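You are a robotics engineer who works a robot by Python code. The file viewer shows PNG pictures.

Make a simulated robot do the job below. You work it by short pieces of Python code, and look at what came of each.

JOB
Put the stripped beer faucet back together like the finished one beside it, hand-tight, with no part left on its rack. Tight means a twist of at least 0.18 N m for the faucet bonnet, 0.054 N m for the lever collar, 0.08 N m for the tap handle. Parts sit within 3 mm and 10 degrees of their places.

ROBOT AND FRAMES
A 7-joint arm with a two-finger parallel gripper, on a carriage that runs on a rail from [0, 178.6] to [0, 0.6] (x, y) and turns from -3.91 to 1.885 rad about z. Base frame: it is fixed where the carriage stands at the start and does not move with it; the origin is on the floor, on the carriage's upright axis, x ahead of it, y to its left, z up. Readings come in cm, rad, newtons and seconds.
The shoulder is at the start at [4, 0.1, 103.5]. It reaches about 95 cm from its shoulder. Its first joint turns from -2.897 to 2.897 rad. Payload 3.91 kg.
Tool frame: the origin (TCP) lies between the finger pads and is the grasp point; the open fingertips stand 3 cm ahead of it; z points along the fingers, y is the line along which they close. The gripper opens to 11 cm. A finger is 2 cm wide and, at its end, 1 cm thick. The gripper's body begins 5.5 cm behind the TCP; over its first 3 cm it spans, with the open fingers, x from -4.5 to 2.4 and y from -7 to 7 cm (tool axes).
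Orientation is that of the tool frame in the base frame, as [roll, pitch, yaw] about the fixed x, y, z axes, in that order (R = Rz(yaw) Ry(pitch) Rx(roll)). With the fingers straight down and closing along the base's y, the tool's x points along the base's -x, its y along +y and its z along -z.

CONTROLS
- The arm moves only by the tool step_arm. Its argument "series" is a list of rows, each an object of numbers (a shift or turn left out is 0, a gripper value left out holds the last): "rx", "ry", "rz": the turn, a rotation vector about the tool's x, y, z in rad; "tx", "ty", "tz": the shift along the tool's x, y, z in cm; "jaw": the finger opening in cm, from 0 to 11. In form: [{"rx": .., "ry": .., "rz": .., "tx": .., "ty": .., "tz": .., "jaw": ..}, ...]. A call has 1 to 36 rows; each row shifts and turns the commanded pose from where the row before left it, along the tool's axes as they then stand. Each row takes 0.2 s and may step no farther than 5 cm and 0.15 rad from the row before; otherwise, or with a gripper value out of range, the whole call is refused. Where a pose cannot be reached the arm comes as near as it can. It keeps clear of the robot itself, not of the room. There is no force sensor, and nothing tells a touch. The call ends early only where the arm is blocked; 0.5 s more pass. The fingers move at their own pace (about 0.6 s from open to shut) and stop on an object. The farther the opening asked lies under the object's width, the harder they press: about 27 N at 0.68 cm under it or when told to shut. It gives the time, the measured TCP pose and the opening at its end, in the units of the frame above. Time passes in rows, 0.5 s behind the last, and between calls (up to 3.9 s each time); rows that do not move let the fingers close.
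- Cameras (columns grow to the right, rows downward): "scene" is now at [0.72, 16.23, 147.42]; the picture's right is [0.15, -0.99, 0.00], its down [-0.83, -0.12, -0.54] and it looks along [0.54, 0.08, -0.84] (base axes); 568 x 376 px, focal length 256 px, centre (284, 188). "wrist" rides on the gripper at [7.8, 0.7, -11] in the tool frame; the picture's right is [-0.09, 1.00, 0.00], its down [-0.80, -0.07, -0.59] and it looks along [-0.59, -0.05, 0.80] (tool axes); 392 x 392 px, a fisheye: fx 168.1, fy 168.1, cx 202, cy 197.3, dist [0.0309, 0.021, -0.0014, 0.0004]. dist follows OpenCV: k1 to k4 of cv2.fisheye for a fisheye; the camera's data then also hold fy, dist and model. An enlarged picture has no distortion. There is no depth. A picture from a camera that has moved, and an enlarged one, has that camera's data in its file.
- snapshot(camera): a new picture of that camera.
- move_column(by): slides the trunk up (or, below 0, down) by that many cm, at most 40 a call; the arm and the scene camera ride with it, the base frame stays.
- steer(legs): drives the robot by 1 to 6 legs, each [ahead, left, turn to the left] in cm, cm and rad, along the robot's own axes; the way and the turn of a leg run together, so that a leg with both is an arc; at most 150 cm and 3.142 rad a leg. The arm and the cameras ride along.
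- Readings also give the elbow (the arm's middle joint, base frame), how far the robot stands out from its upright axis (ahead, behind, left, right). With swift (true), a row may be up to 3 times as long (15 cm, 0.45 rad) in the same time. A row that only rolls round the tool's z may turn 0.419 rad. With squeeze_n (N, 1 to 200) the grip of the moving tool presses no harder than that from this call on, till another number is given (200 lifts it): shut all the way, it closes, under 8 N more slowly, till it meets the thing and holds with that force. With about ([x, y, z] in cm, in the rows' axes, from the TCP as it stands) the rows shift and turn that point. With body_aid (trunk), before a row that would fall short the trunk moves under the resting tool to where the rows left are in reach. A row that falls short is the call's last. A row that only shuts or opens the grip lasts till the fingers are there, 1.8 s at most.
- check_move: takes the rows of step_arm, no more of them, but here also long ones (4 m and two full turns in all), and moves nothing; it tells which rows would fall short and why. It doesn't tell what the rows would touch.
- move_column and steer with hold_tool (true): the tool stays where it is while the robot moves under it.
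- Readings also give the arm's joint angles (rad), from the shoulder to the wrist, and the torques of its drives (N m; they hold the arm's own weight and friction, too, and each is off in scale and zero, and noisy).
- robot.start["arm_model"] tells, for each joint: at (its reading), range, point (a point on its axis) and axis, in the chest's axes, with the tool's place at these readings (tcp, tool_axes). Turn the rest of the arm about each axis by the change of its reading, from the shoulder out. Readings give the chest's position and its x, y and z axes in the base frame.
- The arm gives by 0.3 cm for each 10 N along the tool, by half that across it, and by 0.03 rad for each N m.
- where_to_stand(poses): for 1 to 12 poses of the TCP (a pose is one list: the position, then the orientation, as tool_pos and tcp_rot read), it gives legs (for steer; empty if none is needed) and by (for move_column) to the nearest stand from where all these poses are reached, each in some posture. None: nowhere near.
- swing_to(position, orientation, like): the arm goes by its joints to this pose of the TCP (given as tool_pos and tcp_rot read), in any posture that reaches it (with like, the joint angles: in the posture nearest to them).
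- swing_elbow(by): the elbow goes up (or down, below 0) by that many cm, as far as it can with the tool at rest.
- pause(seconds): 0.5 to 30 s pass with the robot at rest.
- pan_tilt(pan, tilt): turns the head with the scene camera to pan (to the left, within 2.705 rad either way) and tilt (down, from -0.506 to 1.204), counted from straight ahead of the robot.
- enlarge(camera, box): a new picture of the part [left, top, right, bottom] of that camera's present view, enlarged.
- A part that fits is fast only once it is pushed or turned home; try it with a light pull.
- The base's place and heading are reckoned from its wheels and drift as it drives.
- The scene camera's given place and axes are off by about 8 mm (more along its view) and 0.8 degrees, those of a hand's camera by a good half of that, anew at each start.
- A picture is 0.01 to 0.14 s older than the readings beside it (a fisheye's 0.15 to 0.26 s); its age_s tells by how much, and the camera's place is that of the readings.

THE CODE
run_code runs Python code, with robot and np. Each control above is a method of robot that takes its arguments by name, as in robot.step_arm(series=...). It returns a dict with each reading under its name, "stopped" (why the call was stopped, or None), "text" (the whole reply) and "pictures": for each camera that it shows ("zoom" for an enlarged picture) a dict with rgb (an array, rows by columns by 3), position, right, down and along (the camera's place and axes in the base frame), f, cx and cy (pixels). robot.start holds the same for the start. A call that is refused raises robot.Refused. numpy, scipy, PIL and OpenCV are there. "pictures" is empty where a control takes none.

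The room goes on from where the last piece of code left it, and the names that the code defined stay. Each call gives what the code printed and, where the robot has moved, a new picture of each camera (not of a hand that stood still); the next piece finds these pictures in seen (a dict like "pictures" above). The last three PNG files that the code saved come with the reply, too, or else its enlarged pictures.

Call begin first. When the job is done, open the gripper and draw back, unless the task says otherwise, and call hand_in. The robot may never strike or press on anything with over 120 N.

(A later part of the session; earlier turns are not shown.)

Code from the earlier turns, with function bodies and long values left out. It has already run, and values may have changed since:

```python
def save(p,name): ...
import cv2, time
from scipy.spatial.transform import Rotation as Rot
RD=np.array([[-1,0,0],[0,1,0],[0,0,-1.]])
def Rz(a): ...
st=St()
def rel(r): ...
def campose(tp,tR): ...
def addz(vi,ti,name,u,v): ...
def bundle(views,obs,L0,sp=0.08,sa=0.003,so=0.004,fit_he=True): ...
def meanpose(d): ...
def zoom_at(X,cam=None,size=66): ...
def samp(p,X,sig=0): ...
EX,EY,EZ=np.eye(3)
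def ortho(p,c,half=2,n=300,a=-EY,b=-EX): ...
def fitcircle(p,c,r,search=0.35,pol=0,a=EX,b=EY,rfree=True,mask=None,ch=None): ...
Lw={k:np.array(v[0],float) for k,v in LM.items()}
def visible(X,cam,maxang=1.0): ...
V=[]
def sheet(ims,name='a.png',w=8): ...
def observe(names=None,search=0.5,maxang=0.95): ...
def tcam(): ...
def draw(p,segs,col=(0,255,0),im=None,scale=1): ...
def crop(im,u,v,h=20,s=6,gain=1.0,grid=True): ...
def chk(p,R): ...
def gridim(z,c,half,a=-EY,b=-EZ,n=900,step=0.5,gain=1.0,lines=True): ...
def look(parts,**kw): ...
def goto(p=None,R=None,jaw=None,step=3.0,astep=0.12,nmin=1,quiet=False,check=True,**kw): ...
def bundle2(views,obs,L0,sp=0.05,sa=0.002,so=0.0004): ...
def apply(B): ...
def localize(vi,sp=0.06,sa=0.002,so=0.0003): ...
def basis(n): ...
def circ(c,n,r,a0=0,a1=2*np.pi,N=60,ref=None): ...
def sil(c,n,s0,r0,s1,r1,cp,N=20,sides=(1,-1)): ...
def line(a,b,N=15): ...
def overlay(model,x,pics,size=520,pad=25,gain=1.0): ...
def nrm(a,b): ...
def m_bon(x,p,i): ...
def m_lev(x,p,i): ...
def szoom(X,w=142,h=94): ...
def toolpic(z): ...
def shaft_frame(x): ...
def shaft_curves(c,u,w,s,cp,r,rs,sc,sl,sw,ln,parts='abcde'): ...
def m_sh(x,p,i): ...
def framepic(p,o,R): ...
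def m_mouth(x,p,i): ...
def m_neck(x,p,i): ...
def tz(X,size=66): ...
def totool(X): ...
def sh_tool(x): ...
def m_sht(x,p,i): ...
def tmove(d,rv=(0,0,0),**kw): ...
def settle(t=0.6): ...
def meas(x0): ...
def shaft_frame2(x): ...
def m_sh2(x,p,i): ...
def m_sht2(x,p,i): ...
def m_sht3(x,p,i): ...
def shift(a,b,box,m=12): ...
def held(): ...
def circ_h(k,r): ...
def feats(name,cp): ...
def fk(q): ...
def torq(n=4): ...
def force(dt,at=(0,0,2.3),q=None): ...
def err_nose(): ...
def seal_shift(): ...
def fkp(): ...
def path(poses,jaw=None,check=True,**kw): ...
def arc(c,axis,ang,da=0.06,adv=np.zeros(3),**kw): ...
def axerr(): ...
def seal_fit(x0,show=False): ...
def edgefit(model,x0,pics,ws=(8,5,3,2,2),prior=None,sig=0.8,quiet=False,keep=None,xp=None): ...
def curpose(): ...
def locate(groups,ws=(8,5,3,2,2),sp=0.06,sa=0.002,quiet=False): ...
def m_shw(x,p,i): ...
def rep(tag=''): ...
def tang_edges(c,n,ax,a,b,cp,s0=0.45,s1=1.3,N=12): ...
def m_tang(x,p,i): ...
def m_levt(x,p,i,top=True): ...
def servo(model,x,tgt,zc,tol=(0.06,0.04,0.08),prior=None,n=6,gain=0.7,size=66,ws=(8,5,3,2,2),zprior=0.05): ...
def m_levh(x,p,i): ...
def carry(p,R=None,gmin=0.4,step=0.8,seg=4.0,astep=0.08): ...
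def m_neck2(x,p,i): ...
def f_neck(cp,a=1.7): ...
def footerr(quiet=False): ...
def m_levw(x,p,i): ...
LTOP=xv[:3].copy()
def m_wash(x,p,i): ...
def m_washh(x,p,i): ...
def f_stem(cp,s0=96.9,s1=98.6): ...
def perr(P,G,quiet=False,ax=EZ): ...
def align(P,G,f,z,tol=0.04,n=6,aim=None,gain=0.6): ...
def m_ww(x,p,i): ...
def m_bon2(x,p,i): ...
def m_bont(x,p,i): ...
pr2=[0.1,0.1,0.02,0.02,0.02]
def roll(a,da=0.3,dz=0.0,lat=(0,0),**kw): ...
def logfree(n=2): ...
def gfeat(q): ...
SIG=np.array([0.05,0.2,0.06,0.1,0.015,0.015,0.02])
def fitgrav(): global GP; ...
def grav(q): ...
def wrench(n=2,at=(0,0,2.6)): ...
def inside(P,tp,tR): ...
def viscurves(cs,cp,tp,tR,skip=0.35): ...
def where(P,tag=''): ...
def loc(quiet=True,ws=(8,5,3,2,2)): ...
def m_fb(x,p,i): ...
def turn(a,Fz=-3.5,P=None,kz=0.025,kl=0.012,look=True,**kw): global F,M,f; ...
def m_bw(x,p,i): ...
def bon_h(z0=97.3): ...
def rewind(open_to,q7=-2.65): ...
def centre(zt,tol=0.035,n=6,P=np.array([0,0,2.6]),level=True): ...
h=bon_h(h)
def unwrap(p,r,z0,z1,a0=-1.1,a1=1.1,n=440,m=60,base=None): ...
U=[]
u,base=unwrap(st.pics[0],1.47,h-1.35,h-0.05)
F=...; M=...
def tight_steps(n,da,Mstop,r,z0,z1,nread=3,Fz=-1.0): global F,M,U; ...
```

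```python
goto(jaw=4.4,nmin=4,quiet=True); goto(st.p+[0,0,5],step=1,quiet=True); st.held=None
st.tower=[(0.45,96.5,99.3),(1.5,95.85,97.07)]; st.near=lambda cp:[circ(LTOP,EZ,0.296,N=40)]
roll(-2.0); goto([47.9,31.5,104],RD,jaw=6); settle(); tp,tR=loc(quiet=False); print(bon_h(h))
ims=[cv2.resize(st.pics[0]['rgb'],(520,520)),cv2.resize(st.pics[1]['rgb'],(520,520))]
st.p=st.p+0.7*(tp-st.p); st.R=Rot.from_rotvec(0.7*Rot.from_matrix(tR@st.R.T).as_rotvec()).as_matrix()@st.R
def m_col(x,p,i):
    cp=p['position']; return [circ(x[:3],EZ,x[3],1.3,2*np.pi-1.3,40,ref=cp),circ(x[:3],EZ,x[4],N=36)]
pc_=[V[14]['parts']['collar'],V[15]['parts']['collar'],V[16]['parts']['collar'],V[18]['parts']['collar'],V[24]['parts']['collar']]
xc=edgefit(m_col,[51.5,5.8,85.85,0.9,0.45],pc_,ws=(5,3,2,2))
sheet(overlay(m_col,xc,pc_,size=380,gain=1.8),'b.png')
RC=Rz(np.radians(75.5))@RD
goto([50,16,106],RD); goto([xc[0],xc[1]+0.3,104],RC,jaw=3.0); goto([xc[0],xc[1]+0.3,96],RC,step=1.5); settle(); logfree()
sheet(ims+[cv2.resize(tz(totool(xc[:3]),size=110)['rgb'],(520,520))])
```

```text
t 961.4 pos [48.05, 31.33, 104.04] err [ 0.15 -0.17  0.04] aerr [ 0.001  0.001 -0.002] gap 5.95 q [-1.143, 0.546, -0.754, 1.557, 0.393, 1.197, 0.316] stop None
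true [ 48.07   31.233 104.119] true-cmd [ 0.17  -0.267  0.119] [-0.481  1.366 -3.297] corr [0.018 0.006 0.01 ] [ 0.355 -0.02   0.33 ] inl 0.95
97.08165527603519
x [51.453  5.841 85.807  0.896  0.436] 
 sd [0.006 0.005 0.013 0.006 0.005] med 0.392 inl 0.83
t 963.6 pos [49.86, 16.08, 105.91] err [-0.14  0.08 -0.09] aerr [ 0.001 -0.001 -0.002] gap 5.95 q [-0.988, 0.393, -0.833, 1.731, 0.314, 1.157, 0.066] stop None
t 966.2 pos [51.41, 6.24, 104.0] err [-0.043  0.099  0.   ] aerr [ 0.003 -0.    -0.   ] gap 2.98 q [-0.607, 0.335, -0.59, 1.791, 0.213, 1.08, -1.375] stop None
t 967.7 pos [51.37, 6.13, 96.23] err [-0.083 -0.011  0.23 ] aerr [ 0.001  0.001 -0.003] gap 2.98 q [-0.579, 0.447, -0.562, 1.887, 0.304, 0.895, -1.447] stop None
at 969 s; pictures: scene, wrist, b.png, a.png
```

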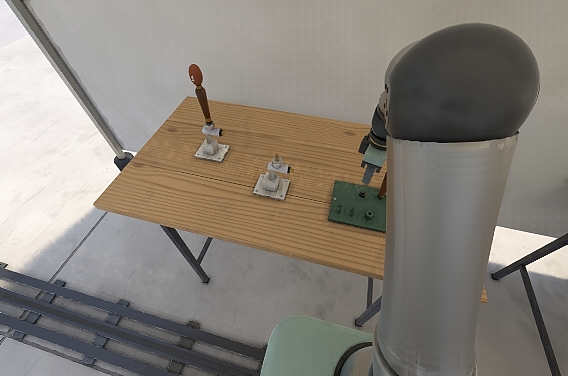

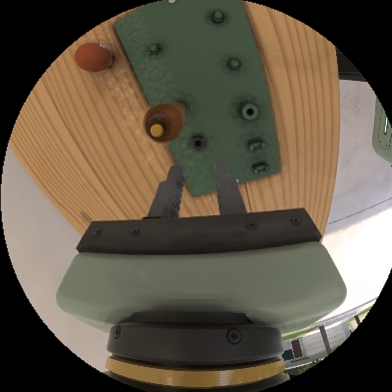

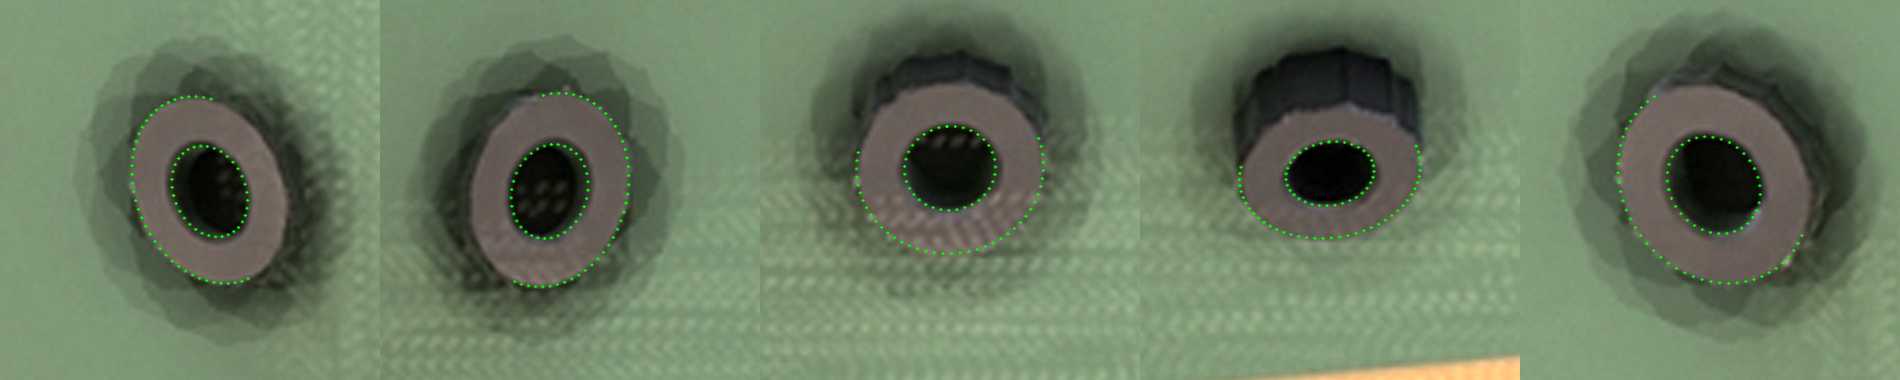

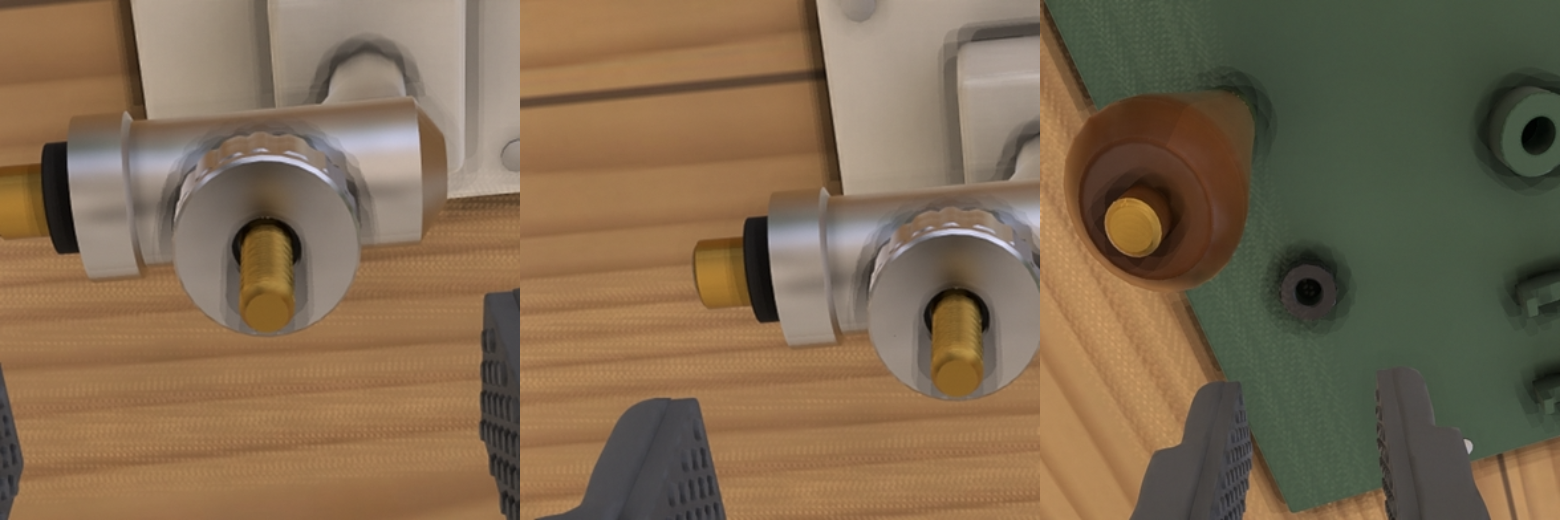

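```python
CP=xc[:3].copy()
tp,tR=locate([(Lw['scr2'],66,['scr2']),(CP,66,[lambda cp:[circ(CP,EZ,0.896,1.3,2*np.pi-1.3,40,ref=cp),circ(CP,EZ,0.436,N=36)]])])
zh=zoom_at([52,0.6,96.5],campose(tp,tR))
ph=[V[14]['parts']['htop'],V[15]['parts']['htop'],V[26]['parts']['htop'],zh]
def m_ht(x,p,i):
    cp=p['position']; c=x[:3]; return [circ(c,EZ,x[3],N=30),circ(c-[0,0,x[4]],EZ,x[5],N=50)]
xh=edgefit(m_ht,[52.0,0.6,97.3,0.37,1.0,0.92],ph,ws=(8,5,3,2,2),prior=[0.2,0.2,0.4,0.05,0.2,0.1])
sheet(overlay(m_ht,xh,ph,size=470,pad=60),'b.png')
print('handle in tool frame at the grasp',(xh[:3]-CP-[0,0,2.3])@RC)
def m_colt(x,p,i):
    n=-nrm(x[3],x[4]); cp=p['position']; return [circ(x[:3],n,0.896,np.pi-1.3,np.pi+1.3,36,ref=cp),circ(x[:3],n,0.885,-0.9,0.9,24,ref=cp),circ(x[:3],n,0.436,N=36)]
o=(CP-tp)@tR; nn=-EZ@tR; x=np.array([*o,nn[0],nn[1]]); pr=[0.1,0.1,0.04,0.003,0.003]
x,z=servo(m_colt,x,[-0.0,0,5.5],[0,0,0],prior=pr,n=1)
sheet(overlay(m_colt,x,[z],pad=110,gain=1.6))
```

```text
true [51.419  6.234 96.255] true-cmd [-0.034  0.093  0.255] [ 3.244  0.524 -2.287] corr [0.042 0.102 0.015] [ 1.498 -0.572  0.769] inl 0.88
x [51.991  0.572 97.382  0.398  0.993  0.963] 
 sd [0.003 0.003 0.012 0.003 0.017 0.004] med 0.588 inl 0.55
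handle in tool frame at the grasp [ 4.966 -1.841 -9.275]
[ 0.019  0.046  5.143  0.003 -0.001] inl 0.75
at 972 s; pictures: scene, wrist, b.png, a.png
```

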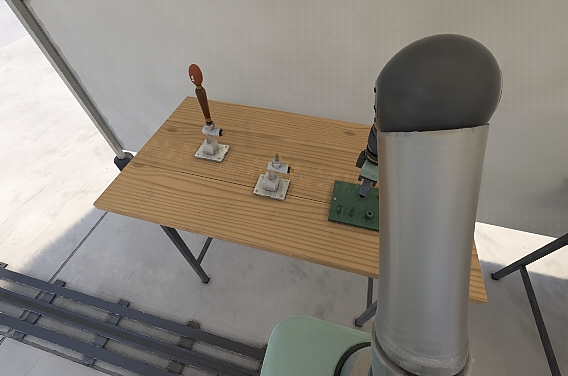

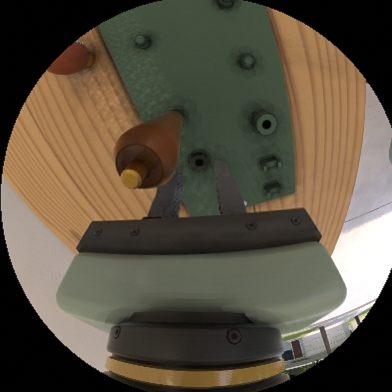

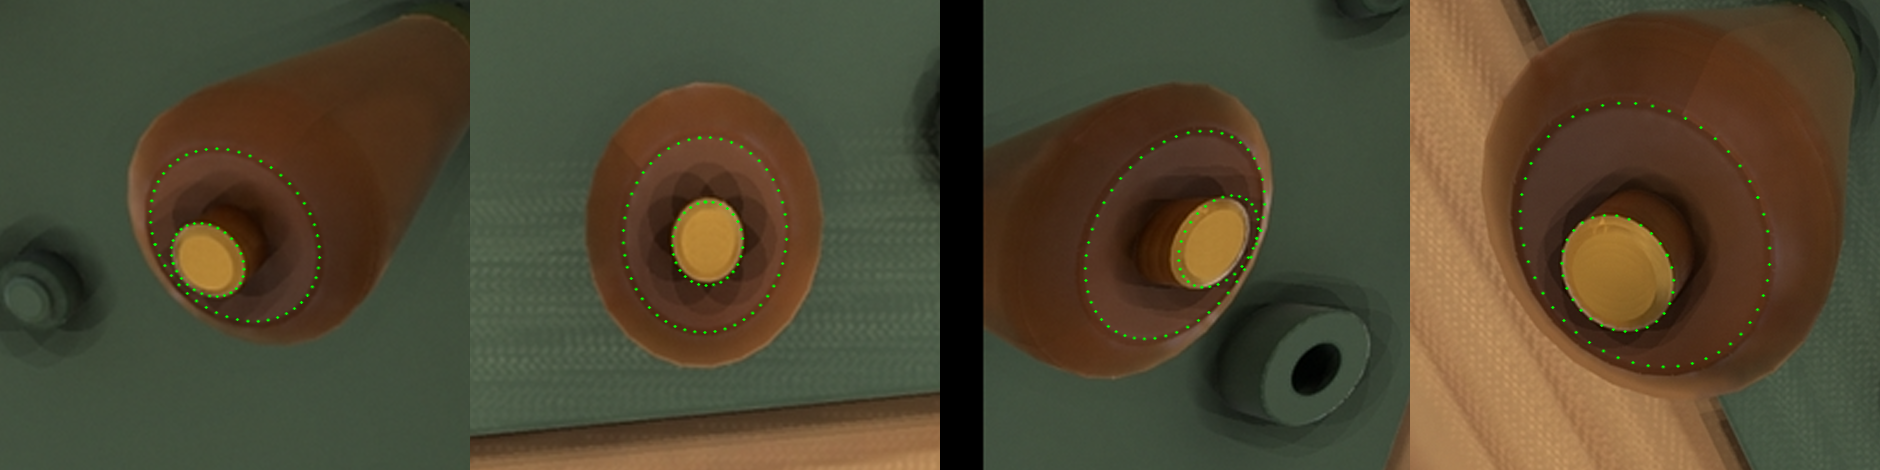

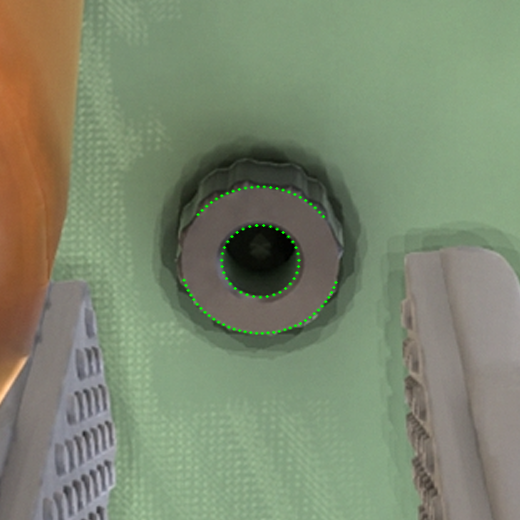

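```python
x,z=servo(m_colt,x,[0,0,3.0],[0,0,0],prior=pr,n=1)
x,z=servo(m_colt,x,[0,0,2.38],[0,0,0],prior=pr,tol=(0.035,0.05,0.06),gain=0.6,n=8); print(curpose()[0])
ims=overlay(m_colt,x,[z],pad=70,gain=1.6)
goto(jaw=2.35,nmin=3,quiet=True); goto(jaw=0,squeeze_n=15,quiet=True); settle(1); print(st.last['finger_gap'])
z=tz([0,0,2.4]); x=edgefit(m_colt,x,[z],ws=(4,3,2,2),prior=pr2); ims+=overlay(m_colt,x,[z],pad=70,gain=1.6)
goto(st.p+[0,0.1,1],step=0.4,quiet=True); settle(1.5); print(st.last['finger_gap'])
z=tz([0,0,2.4]); x=edgefit(m_colt,x,[z],ws=(4,3,2,2),prior=pr2); ims+=overlay(m_colt,x,[z],pad=70,gain=1.6)
XC=x.copy(); sheet(ims)
```

```text
[-0.099  0.053  3.067  0.002 -0.001] inl 0.66
[-0.017 -0.067  2.339  0.002 -0.002] inl 0.75
[ 0.039  0.022  2.309  0.002 -0.002] inl 0.56
[ 0.032  0.022  2.431  0.001 -0.002] inl 0.60
[51.505  5.776 88.262]
1.76
x [ 0.028  0.005  2.427 -0.018 -0.002] 
 sd [0.012 0.006 0.02  0.011 0.015] med 0.562 inl 0.65
1.76
x [ 0.033  0.021  2.427 -0.021 -0.002] 
 sd [0.012 0.008 0.02  0.013 0.017] med 1.148 inl 0.38
at 982 s; pictures: scene, wrist, a.png
```

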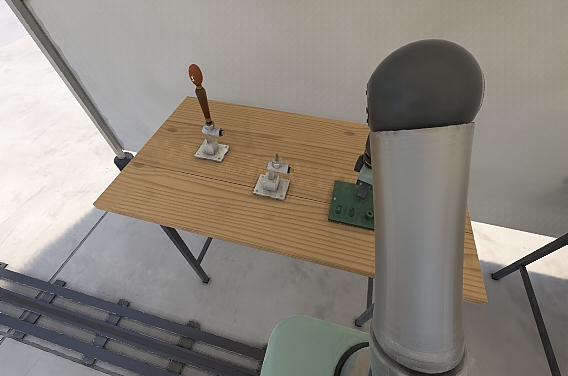

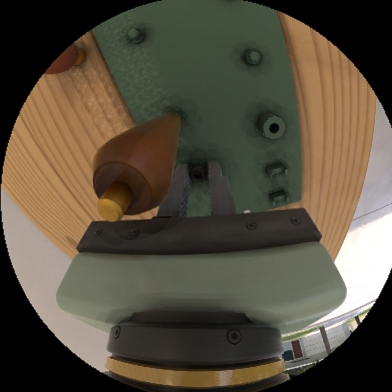

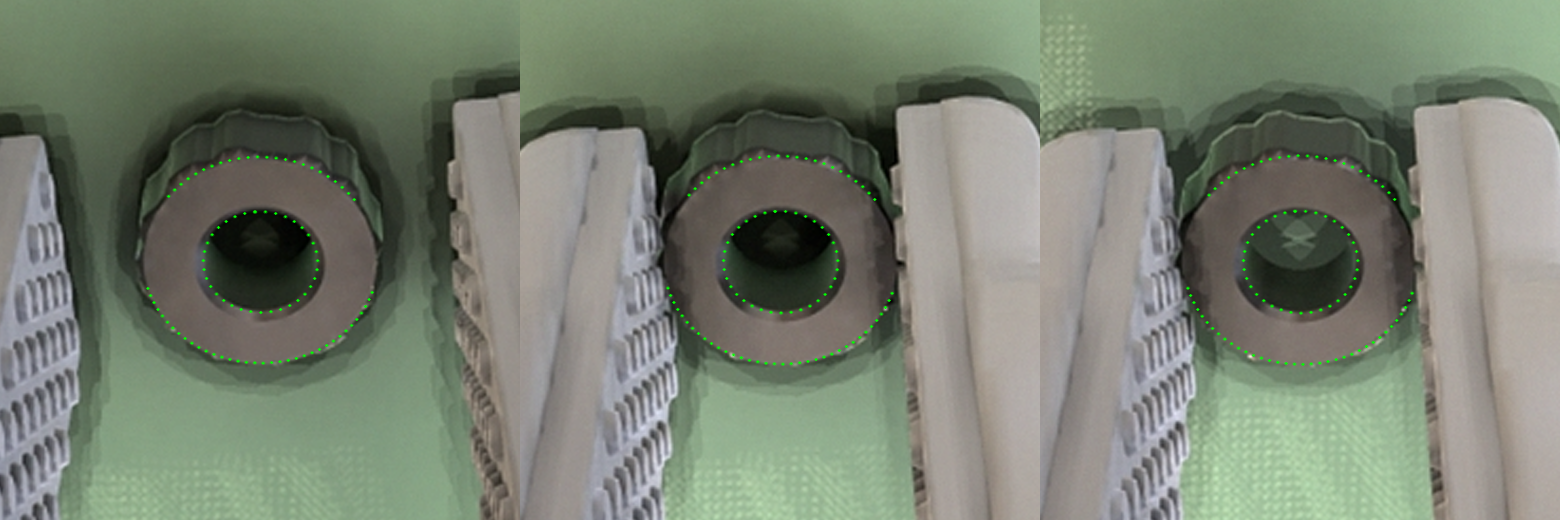

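```python
CB=np.array([0.025,0,2.427+0.8])
carry(st.p+[0,1.5,3],gmin=1.5); carry([50,14,95],gmin=1.5); carry([47,22,104],gmin=1.5); carry([LTOP[0],LTOP[1],104],gmin=1.5)
print(st.last['joint angles'])
roll((-2.6-st.last['joint angles'][6])/0.92,da=0.12); logfree(); fitgrav()
st.held=(1.05,2.3,3.3)
st.near=lambda cp:[circ(LTOP,EZ,0.296,N=40),circ(np.array([*LTOP[:2],97.075]),EZ,1.42,-1.1,1.1,30,ref=cp),circ(np.array([*LTOP[:2],97.075]),EZ,0.54,-1.5,1.5,20,ref=cp)]+sil(LTOP*[1,1,0],EZ,97.5,0.385,98.9,0.385,cp,N=16)
f,tR=where(CB)
Rc=Rot.from_rotvec(np.cross(tR[:,2],-EZ)).as_matrix()
goto(st.p+[*(LTOP[:2]-f[:2]),99.7-f[2]]-(Rc@tR@CB-tR@CB),Rc@st.R,step=0.3,quiet=True); settle(); f,tR=where(CB)
def align2(P,f,z,tol=0.04,n=6,gain=0.6):
    for it in range(n):
        e=LTOP[:2]-f[:2]
        if abs(e).max()<tol and abs(f[2]-z)<0.08: break
        dz=z-f[2]; goto(st.p+[gain*e[0],gain*e[1],dz if abs(dz)>0.2 else 0.5*dz],step=0.25,quiet=True); settle(0.5); f,tR=where(P)
    return f
f=align2(CB,f,99.45)
z=tz([0,0,2.4]); x=edgefit(m_colt,XC,[z],ws=(4,3,2,2),prior=pr2)
sheet(st.ov[:3]+overlay(m_colt,x,[z],pad=70,size=470,gain=1.4))
```

```text
t 983.6 pos [51.38, 7.28, 92.25] err [-0.06  -0.116 -0.042] aerr [ 0.002 -0.001 -0.001] gap 1.76 q [-0.572, 0.513, -0.532, 1.913, 0.354, 0.808, -1.466] stop None
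t 986.3 pos [50.11, 13.94, 95.11] err [ 0.11 -0.06  0.11] aerr [ 0.003 -0.001 -0.002] gap 1.76 q [-0.712, 0.464, -0.525, 1.885, 0.3, 0.871, -1.278] stop None
t 990.9 pos [47.13, 22.29, 103.83] err [ 0.13  0.29 -0.17] aerr [ 0.002  0.002 -0.002] gap 1.76 q [-0.918, 0.347, -0.55, 1.77, 0.206, 1.08, -1.018] stop None
t 995.1 pos [47.94, 31.43, 103.89] err [-0.044 -0.121 -0.11 ] aerr [ 0.003  0.002 -0.003] gap 1.76 q [-0.993, 0.483, -0.515, 1.571, 0.257, 1.154, -0.892] stop None
[-0.993, 0.483, -0.515, 1.571, 0.257, 1.154, -0.892]
n 26 rms [0.05  0.111 0.045 0.056 0.01  0.008 0.019] scale [ 0.    -0.012  0.002  0.015 -0.001  0.001  0.   ] off [ 0.661 -0.031  1.805 -0.183  0.118 -0.363  0.036]
 part [  0.025  -0.04  100.638] axis [-0.001 -0.002] inl 0.91 q7 -2.587
 part [ 0.011  0.088 99.828] axis [-0.001 -0.002] inl 0.91 q7 -2.585
 part [-0.082  0.056 99.536] axis [-0.001 -0.002] inl 0.90 q7 -2.595
 part [-0.059 -0.041 99.433] axis [-0.001 -0.002] inl 0.89 q7 -2.597
 part [ 0.046 -0.017 99.435] axis [-0.001 -0.002] inl 0.88 q7 -2.599
 part [ 0.007  0.087 99.426] axis [-0.001 -0.002] inl 0.89 q7 -2.597
 part [ 0.082  0.043 99.507] axis [-0.001 -0.002] inl 0.88 q7 -2.597
 part [ 0.012 -0.08  99.507] axis [-0.001 -0.002] inl 0.91 q7 -2.599
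x [ 0.036  0.006  2.424 -0.033  0.001] 
 sd [0.012 0.005 0.019 0.011 0.015] med 0.314 inl 0.72
at 1007 s; pictures: scene, wrist, a.png
```

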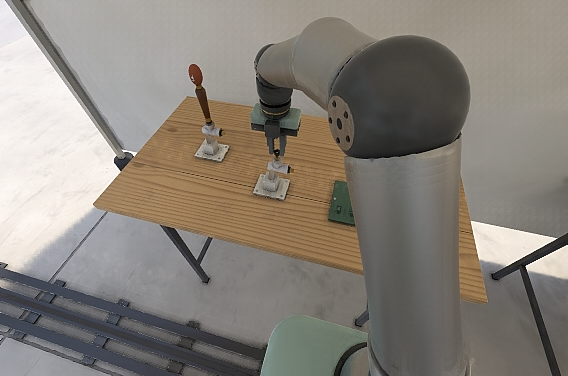

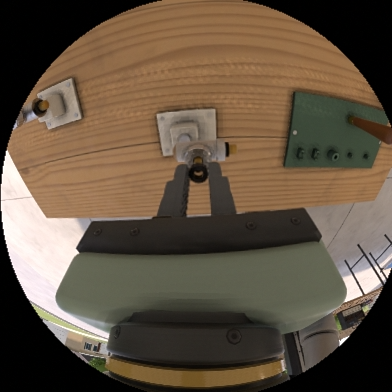

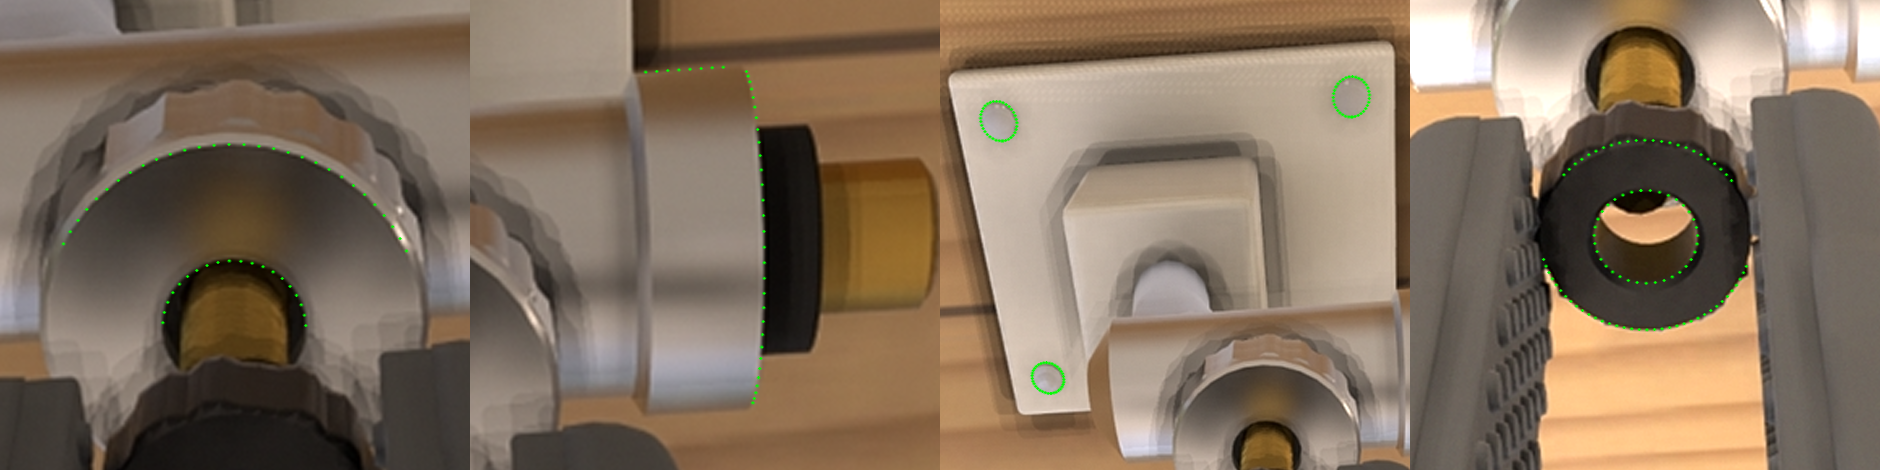

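```python
def rnow(r):
    """force and twist from the torques at a move's very end"""
    q=r['joint angles']; dt=(np.array(r['joint torques'])-grav(q))/(1+GP[21:28]); p,R,pts,axs=fk(q); c=p+R@np.array([0,0,2.6])
    J=np.hstack([np.cross(axs,(c-pts)/100),axs@R]); A=np.vstack([J/SIG[:,None],np.diag([0,0,0,1/0.05,1/0.05,0])]); w=np.linalg.lstsq(A,np.r_[dt/SIG,np.zeros(6)],rcond=None)[0]
    return w[:3],dt[6]
F=np.zeros(3)
for it in range(16):
    e=LTOP[:2]-f[:2]
    r=goto(st.p+[0.25*e[0]-0.01*F[0],0.25*e[1]-0.01*F[1],-0.13],step=0.2,quiet=True); F0,M0=rnow(r); F,M=wrench(); f,tR=where(CB); print('    ',F0,F,'M %.3f'%M)
    if F[2]<-2.2 or np.linalg.norm(F)>6: break
z=tz([0,0,2.4]); x=edgefit(m_colt,XC,[z],ws=(4,3,2,2),prior=pr2)
sheet(st.ov[:3]+overlay(m_colt,x,[z],pad=70,size=470,gain=1.4)); save(szoom([48,31,98],w=95,h=63),'b.png')
```

```text
part [ 0.015 -0.086 99.311] axis [-0.001 -0.001] inl 0.84 q7 -2.599
     [ 0.299 -0.01  -0.808] [-0.057 -0.002 -0.07 ] M -0.006
 part [ 0.006 -0.079 99.092] axis [-0.001 -0.001] inl 0.87 q7 -2.599
     [ 0.304 -0.065 -0.759] [-0.014 -0.247  0.129] M -0.006
 part [-0.068 -0.003 98.987] axis [ 0.001 -0.002] inl 0.91 q7 -2.595
     [-1.141  0.052 -1.406] [-1.806 -0.117 -0.859] M -0.011
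 part [ 0.032  0.017 98.906] axis [-0.    -0.001] inl 0.90 q7 -2.597
     [ 0.238 -0.386  0.301] [-0.019  0.048 -0.076] M -0.006
 part [ 0.038  0.024 98.755] axis [-0.001 -0.001] inl 0.92 q7 -2.597
     [ 0.378  0.049 -1.141] [ 0.005  0.008 -0.124] M -0.011
 part [ 0.041  0.024 98.652] axis [-0.001 -0.002] inl 0.91 q7 -2.597
     [ 0.246  0.011 -0.897] [ 0.037  0.033 -0.11 ] M -0.011
 part [-0.024 -0.051 98.451] axis [-0.001 -0.002] inl 0.90 q7 -2.597
     [-0.545 -0.675  0.059] [-0.175 -0.352 -0.154] M -0.006
 part [-0.029 -0.048 98.335] axis [-0.001 -0.002] inl 0.89 q7 -2.597
     [ 0.113 -0.127 -0.953] [-0.153 -0.089 -0.059] M -0.011
 part [ 0.078 -0.024 98.201] axis [-0.002 -0.002] inl 0.87 q7 -2.599
     [ 0.32  -0.313  0.203] [-0.031  0.022 -0.213] M -0.006
 part [-0.003 -0.026 98.076] axis [-0.001 -0.001] inl 0.85 q7 -2.597
     [-0.985 -0.184 -0.442] [-0.91  -0.871 -0.283] M -0.011
 part [ 0.003 -0.006 97.998] axis [ 0.001 -0.003] inl 0.91 q7 -2.604
     [-0.879  1.478 -2.995] [-0.321  0.064 -2.477] M -0.001
x [ 0.054  0.006  2.427 -0.025  0.004] 
 sd [0.012 0.006 0.02  0.012 0.016] med 0.562 inl 0.5
at 1024 s; pictures: scene, wrist, a.png, b.png
```

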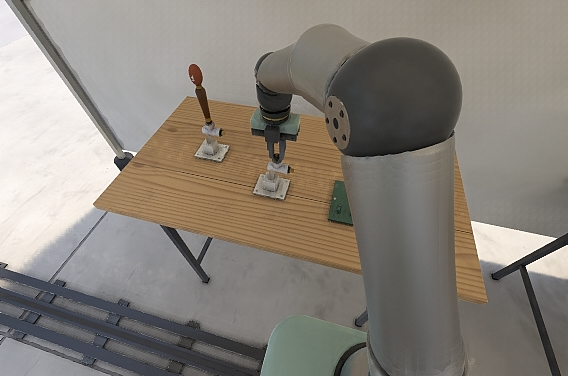

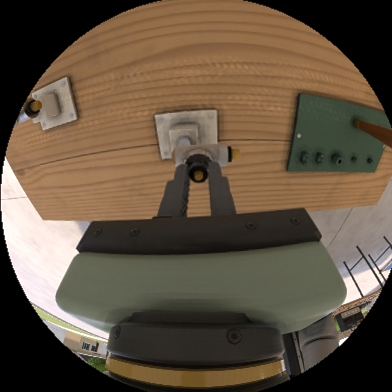

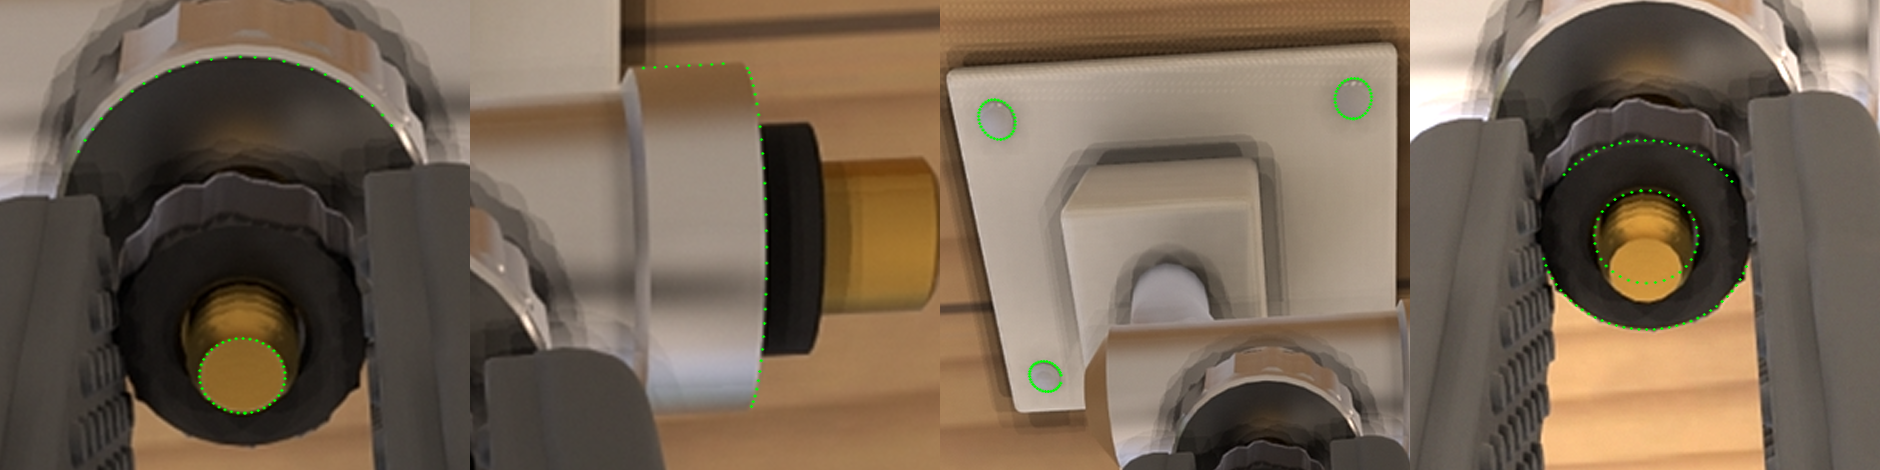

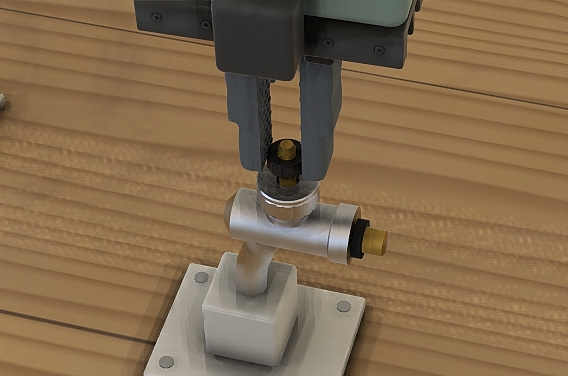

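```python
st.near=lambda cp:[circ(LTOP,EZ,0.296,N=40),circ(np.array([*LTOP[:2],97.075]),EZ,1.42,-1.1,1.1,30,ref=cp)]
st.nearc=np.array([48,31.55,98.4])
def m_cw(x,p,i):
    c=np.array([LTOP[0],LTOP[1],x[0]]); cp=p['position']; return [circ(c,EZ,0.896,np.pi-1.2,np.pi-0.5,12,ref=cp),circ(c,EZ,0.896,np.pi+0.5,np.pi+1.2,12,ref=cp),circ(c,EZ,0.885,-0.9,0.9,24,ref=cp),circ(c,EZ,0.47,-1.2,1.2,20,ref=cp)]
def col_h(z0):
    p=dict(st.pics[0]); p['rgb']=(p['rgb'].astype(float)*2.5).clip(0,255)
    return edgefit(m_cw,[z0],[p],ws=(4,2,2),prior=[0.2],quiet=True)[0]
def screw(a,Fz=-2.0,feed=0.0,look=True,da=0.1):
    global F,M,M0,tp,tR
    dz=float(np.clip(0.02*(F[2]-Fz),-0.08,0.08))+feed*a/(2*np.pi); lat=np.clip(-0.012*F[:2],-0.05,0.05)
    r=roll(a,da=da,dz=dz,lat=lat); F0,M0=rnow(r); F1,M=wrench(1); F=0.5*(F0+F1)
    tp,tR=loc() if look else curpose()
    print('q7 %.2f'%st.last['joint angles'][6],'tcp',tp-[LTOP[0],LTOP[1],0],'F0',F0,'F',F1,'M0 %.3f M %.3f'%(M0,M),'gap',st.last['finger_gap'],end=' ')
loc(); hc=col_h(98.8); print(hc); ims=[]
for it in range(16):
    screw(0.4,Fz=-3,feed=0.1 if it>3 else 0); hc=col_h(hc); print('top %.3f'%hc)
    if it%3==0: ims+=overlay(m_cw,[hc],[st.pics[0]],size=380,gain=2,pad=40)
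    if M0>0.09 or np.linalg.norm(F)>10 or st.last['joint angles'][6]>2.4: break
sheet(ims,w=5)
```

```text
98.7724282508184
q7 -2.23 tcp [ -0.033  -0.007 101.205] F0 [-2.733 -2.138 -1.65 ] F [-2.12  -2.316 -2.515] M0 0.014 M -0.016 gap 1.68 top 98.754
q7 -1.87 tcp [ -0.03   -0.012 101.199] F0 [-2.616 -1.039  0.179] F [-2.243 -1.09  -0.412] M0 0.024 M -0.026 gap 1.68 top 98.744
q7 -1.50 tcp [ -0.016   0.013 101.16 ] F0 [-2.91   0.147 -2.247] F [-3.157 -0.726  0.136] M0 0.034 M -0.016 gap 1.68 top 98.732
q7 -1.15 tcp [ -0.005   0.022 101.141] F0 [-0.85   0.617  0.727] F [ 0.017 -0.041 -0.145] M0 0.024 M -0.016 gap 1.68 top 98.717
q7 -0.78 tcp [  0.018   0.022 101.129] F0 [ 2.01   0.902 -4.342] F [ 2.224  0.742 -4.67 ] M0 0.024 M 0.004 gap 1.68 top 98.706
q7 -0.42 tcp [  0.032   0.024 101.105] F0 [ 2.13   1.236 -0.312] F [ 2.654  1.302 -0.415] M0 0.024 M 0.004 gap 1.68 top 98.707
q7 -0.06 tcp [  0.024   0.011 101.088] F0 [-0.103 -0.033  0.356] F [ 0.099 -0.063  0.016] M0 0.024 M -0.046 gap 1.68 top 98.697
q7 0.29 tcp [  0.022  -0.008 101.086] F0 [-0.524 -0.232 -4.507] F [-0.096 -0.582 -4.96 ] M0 0.014 M 0.004 gap 1.68 top 98.688
q7 0.64 tcp [  0.022  -0.017 101.073] F0 [-0.49   0.052 -2.694] F [-0.432 -0.125 -2.806] M0 -0.006 M 0.004 gap 1.68 top 98.678
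q7 1.00 tcp [  0.018  -0.033 101.053] F0 [ 0.241 -0.292 -4.596] F [ 0.541 -0.435 -5.081] M0 0.004 M 0.004 gap 1.68 top 98.669
q7 1.35 tcp [ -0.001  -0.023 101.071] F0 [-0.415  0.749 -0.413] F [-0.044  0.37  -0.452] M0 0.014 M -0.046 gap 1.68 top 98.657
q7 1.70 tcp [ -0.007  -0.024 101.068] F0 [-0.36  -0.011  0.299] F [ 0.082 -0.087 -0.396] M0 0.014 M -0.046 gap 1.68 top 98.652
q7 2.06 tcp [ -0.027  -0.026 101.029] F0 [-1.03   2.812 -3.834] F [-0.661  2.591 -4.414] M0 0.014 M 0.004 gap 1.68 top 98.639
q7 2.42 tcp [ -0.03   -0.022 101.018] F0 [-0.59   0.457 -2.027] F [-0.142  0.232 -2.859] M0 0.024 M 0.004 gap 1.68 top 98.630
at 1047 s; pictures: scene, wrist, a.png
```

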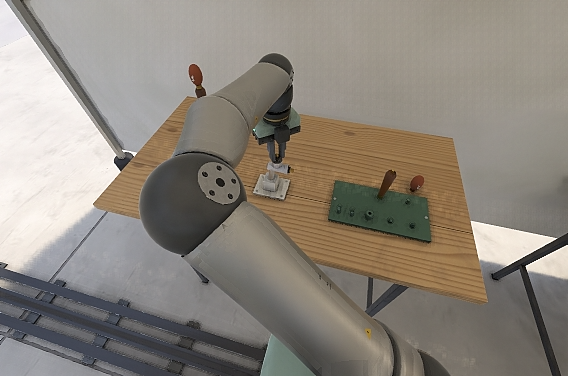

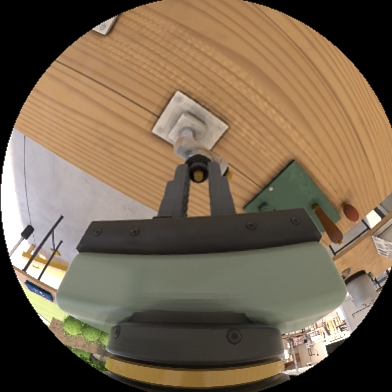

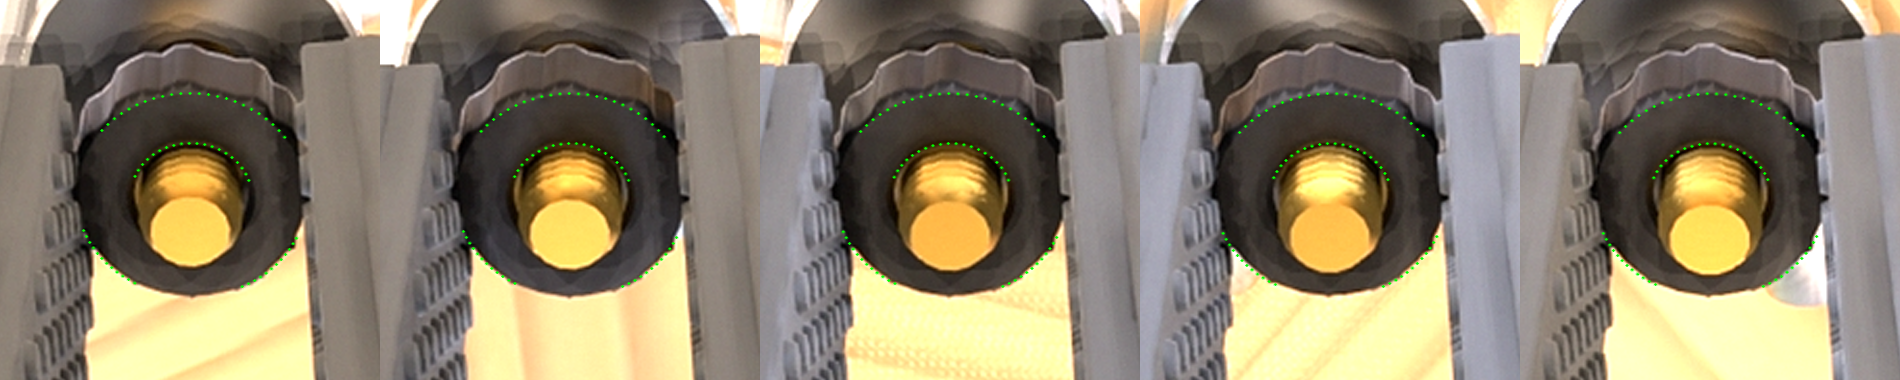

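```python
def stroke_col(da=0.4,Mstop=0.06,sq=15,q0=-2.6):
    global hc,F,M,M0
    rewind(3.0,q7=q0); fitgrav()
    centre(hc+2.35,tol=0.05,n=4); hc=col_h(hc)
    goto(jaw=2.25,nmin=3,quiet=True); goto(jaw=0,squeeze_n=sq,quiet=True); F,M=wrench(); print('grip',F,M,st.last['finger_gap'])
    for it in range(30):
        screw(da,Fz=-1,feed=0.16); hc=col_h(hc); print('top %.3f'%hc)
        if M0>Mstop or np.linalg.norm(F)>10: return True
        if st.last['joint angles'][6]>2.8-da: return False
done=stroke_col()
if not done: done=stroke_col(da=0.25)
sheet(overlay(m_cw,[hc],[st.pics[0]],size=470,gain=2,pad=40))
```

```text
n 27 rms [0.051 0.11  0.045 0.055 0.01  0.008 0.019] scale [ 0.    -0.013  0.004  0.015 -0.002  0.001  0.   ] off [ 0.658 -0.032  1.808 -0.179  0.121 -0.36   0.037]
  centre [-0.097  0.036] dz 0.11 [0.001 0.   ] inl 0.87
  centre [ 0.035 -0.037] dz 0.11 [0.002 0.   ] inl 0.89
  centre [-0.005  0.075] dz -0.05 [0.001 0.   ] inl 0.86
  centre [ 0.033 -0.033] dz -0.03 [0.002 0.   ] inl 0.88
grip [ 0.025  0.141 -0.155] -0.0016006129641099912 1.7
q7 -2.13 tcp [ -0.033   0.011 101.011] F0 [-0.469 -0.059 -2.839] F [-0.227 -0.319 -2.833] M0 0.003 M 0.013 gap 1.7 top 98.616
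q7 -1.76 tcp [ -0.024   0.017 101.005] F0 [-0.212 -0.388 -2.553] F [ 0.08  -0.502 -2.94 ] M0 0.033 M 0.003 gap 1.7 top 98.610
q7 -1.40 tcp [ -0.009   0.029 100.997] F0 [-0.058  0.081  6.057] F [0.452 0.463 5.735] M0 0.023 M -0.017 gap 1.7 top 98.605
q7 -1.03 tcp [  0.012   0.048 100.956] F0 [0.383 1.248 4.339] F [0.623 0.777 3.197] M0 0.033 M -0.037 gap 1.7 top 98.586
q7 -0.68 tcp [  0.021   0.031 100.967] F0 [ 1.119  0.01  -4.373] F [-0.007  0.003 -2.576] M0 -0.037 M 0.003 gap 1.7 top 98.578
q7 -0.30 tcp [  0.012   0.014 100.967] F0 [-2.689 -0.431 -0.258] F [-2.672 -0.576 -0.209] M0 0.013 M 0.003 gap 1.7 top 98.564
q7 0.04 tcp [  0.041   0.018 100.94 ] F0 [0.942 3.301 0.642] F [ 1.349  3.278 -0.298] M0 0.033 M -0.007 gap 1.7 top 98.566
q7 0.38 tcp [  0.047  -0.021 100.911] F0 [ 0.447 -1.787 -3.423] F [ 0.231 -1.322 -2.94 ] M0 -0.007 M -0.007 gap 1.7 top 98.549
q7 0.74 tcp [  0.034  -0.022 100.91 ] F0 [-0.811  0.302  0.589] F [-0.23   0.127 -0.253] M0 -0.017 M -0.047 gap 1.7 top 98.541
q7 1.09 tcp [  0.026  -0.038 100.895] F0 [-0.913  0.172 -1.396] F [-0.315  0.054 -2.689] M0 -0.017 M -0.007 gap 1.7 top 98.534
q7 1.45 tcp [  0.007  -0.022 100.917] F0 [-1.153  2.741 -1.856] F [-0.731  2.563 -2.568] M0 0.033 M 0.003 gap 1.7 top 98.516
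q7 1.81 tcp [  0.007  -0.026 100.92 ] F0 [-0.656  0.327  0.076] F [-0.076  0.071 -0.282] M0 0.023 M -0.027 gap 1.7 top 98.508
q7 2.15 tcp [ -0.016  -0.033 100.879] F0 [-0.908  0.583  0.367] F [ 0.014  0.215 -0.527] M0 0.023 M -0.037 gap 1.7 top 98.499
q7 2.51 tcp [ -0.038  -0.033 100.857] F0 [-0.207 -0.339 -3.08 ] F [-0.267 -0.318 -2.758] M0 0.033 M 0.003 gap 1.7 top 98.499
n 28 rms [0.052 0.108 0.044 0.061 0.01  0.008 0.019] scale [ 0.    -0.015  0.006  0.014 -0.002  0.002  0.   ] off [ 0.656 -0.032  1.812 -0.218  0.124 -0.361  0.037]
  centre [0.062 0.011] dz -0.00 [ 0.003 -0.002] inl 0.88
  centre [0.065 0.01 ] dz 0.10 [ 0.003 -0.002] inl 0.85
  centre [-0.037 -0.013] dz -0.01 [ 0.002 -0.001] inl 0.87
grip [-0.06   0.184 -0.079] -0.012167798207711886 1.71
q7 -2.25 tcp [  0.041  -0.027 100.845] F0 [-0.734  0.289 -2.072] F [-0.784  0.093 -2.597] M0 0.033 M 0.003 gap 1.71 top 98.488
q7 -2.02 tcp [  0.04   -0.036 100.839] F0 [-0.309 -0.024 -0.388] F [ 0.067 -0.126 -0.252] M0 0.023 M -0.027 gap 1.71 top 98.478
q7 -1.80 tcp [  0.042  -0.036 100.825] F0 [ 2.18   1.217 -0.865] F [ 2.343  0.978 -0.431] M0 -0.007 M 0.003 gap 1.71 top 98.465
q7 -1.57 tcp [  0.037  -0.037 100.816] F0 [2.751 0.579 2.292] F [2.85  0.671 1.81 ] M0 0.023 M -0.007 gap 1.71 top 98.467
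q7 -1.35 tcp [  0.031  -0.043 100.801] F0 [ 3.793  0.629 -0.191] F [ 3.526  0.57  -0.192] M0 -0.027 M 0.003 gap 1.71 top 98.458
q7 -1.11 tcp [  0.001  -0.054 100.804] F0 [ 0.133  0.356 -1.763] F [ 0.17   0.071 -2.48 ] M0 0.033 M 0.003 gap 1.71 top 98.452
q7 -0.90 tcp [ -0.008  -0.05  100.789] F0 [ 0.216  0.018 -0.255] F [ 0.246 -0.215 -0.162] M0 0.023 M -0.027 gap 1.71 top 98.441
q7 -0.66 tcp [ -0.022  -0.024 100.765] F0 [-0.375  2.56  -2.641] F [-0.213  2.37  -2.834] M0 0.023 M -0.017 gap 1.71 top 98.429
q7 -0.45 tcp [ -0.029  -0.034 100.795] F0 [ 0.316 -0.326  2.332] F [ 0.46  -0.28   2.947] M0 -0.027 M -0.017 gap 1.71 top 98.433
q7 -0.23 tcp [ -0.01   -0.031 100.758] F0 [ 3.711 -1.84   0.029] F [ 4.111 -2.229 -0.135] M0 -0.027 M 0.003 gap 1.71 top 98.434
q7 0.01 tcp [ -0.033  -0.033 100.761] F0 [ 1.532 -2.563 -0.121] F [ 1.202 -2.401  0.273] M0 0.013 M 0.003 gap 1.71 top 98.425
q7 0.22 tcp [ -0.04   -0.015 100.755] F0 [ 0.974 -1.307 -3.223] F [ 0.254 -0.839 -2.522] M0 -0.017 M -0.017 gap 1.71 top 98.414
q7 0.45 tcp [ -0.051  -0.004 100.763] F0 [-2.95  -1.092  0.527] F [-2.819 -1.121 -0.444] M0 0.043 M 0.003 gap 1.71 top 98.407
q7 0.66 tcp [ -0.019  -0.004 100.736] F0 [-0.365 -1.902  0.551] F [ 0.258 -2.517 -0.277] M0 -0.017 M 0.003 gap 1.71 top 98.409
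q7 0.89 tcp [ -0.009   0.012 100.716] F0 [ 3.215  0.464 -2.739] F [ 3.004  0.472 -2.182] M0 -0.017 M -0.007 gap 1.71 top 98.402
q7 1.11 tcp [ -0.015   0.029 100.749] F0 [ 0.791 -0.233 -4.404] F [-0.088 -0.142 -2.544] M0 -0.047 M -0.007 gap 1.71 top 98.396
q7 1.32 tcp [ -0.008   0.031 100.745] F0 [-0.37   0.339 -0.209] F [-0.015 -0.042 -0.415] M0 0.023 M -0.047 gap 1.71 top 98.386
q7 1.54 tcp [  0.005   0.021 100.724] F0 [ 0.727 -2.64  -2.482] F [ 0.544 -2.943 -2.908] M0 0.033 M 0.003 gap 1.71 top 98.383
q7 1.76 tcp [  0.004   0.04  100.729] F0 [-0.681  0.253 -1.72 ] F [-0.353 -0.229 -2.624] M0 -0.017 M -0.007 gap 1.71 top 98.376
q7 1.99 tcp [  0.002   0.019 100.677] F0 [-1.213  2.549  0.561] F [-0.947  2.606  0.088] M0 0.033 M 0.003 gap 1.71 top 98.360
q7 2.21 tcp [  0.009   0.015 100.671] F0 [-0.615  0.888  0.253] F [-0.056  0.138 -0.339] M0 0.033 M -0.027 gap 1.71 top 98.360
q7 2.44 tcp [  0.023   0.018 100.686] F0 [-3.198  1.025 -0.986] F [-3.096  0.815 -1.487] M0 0.023 M 0.013 gap 1.71 top 98.357
q7 2.67 tcp [  0.037   0.008 100.682] F0 [-0.558  0.339 -2.114] F [-0.382 -0.099 -2.702] M0 -0.007 M 0.003 gap 1.71 top 98.354
at 1130 s; pictures: scene, wrist, a.png
```

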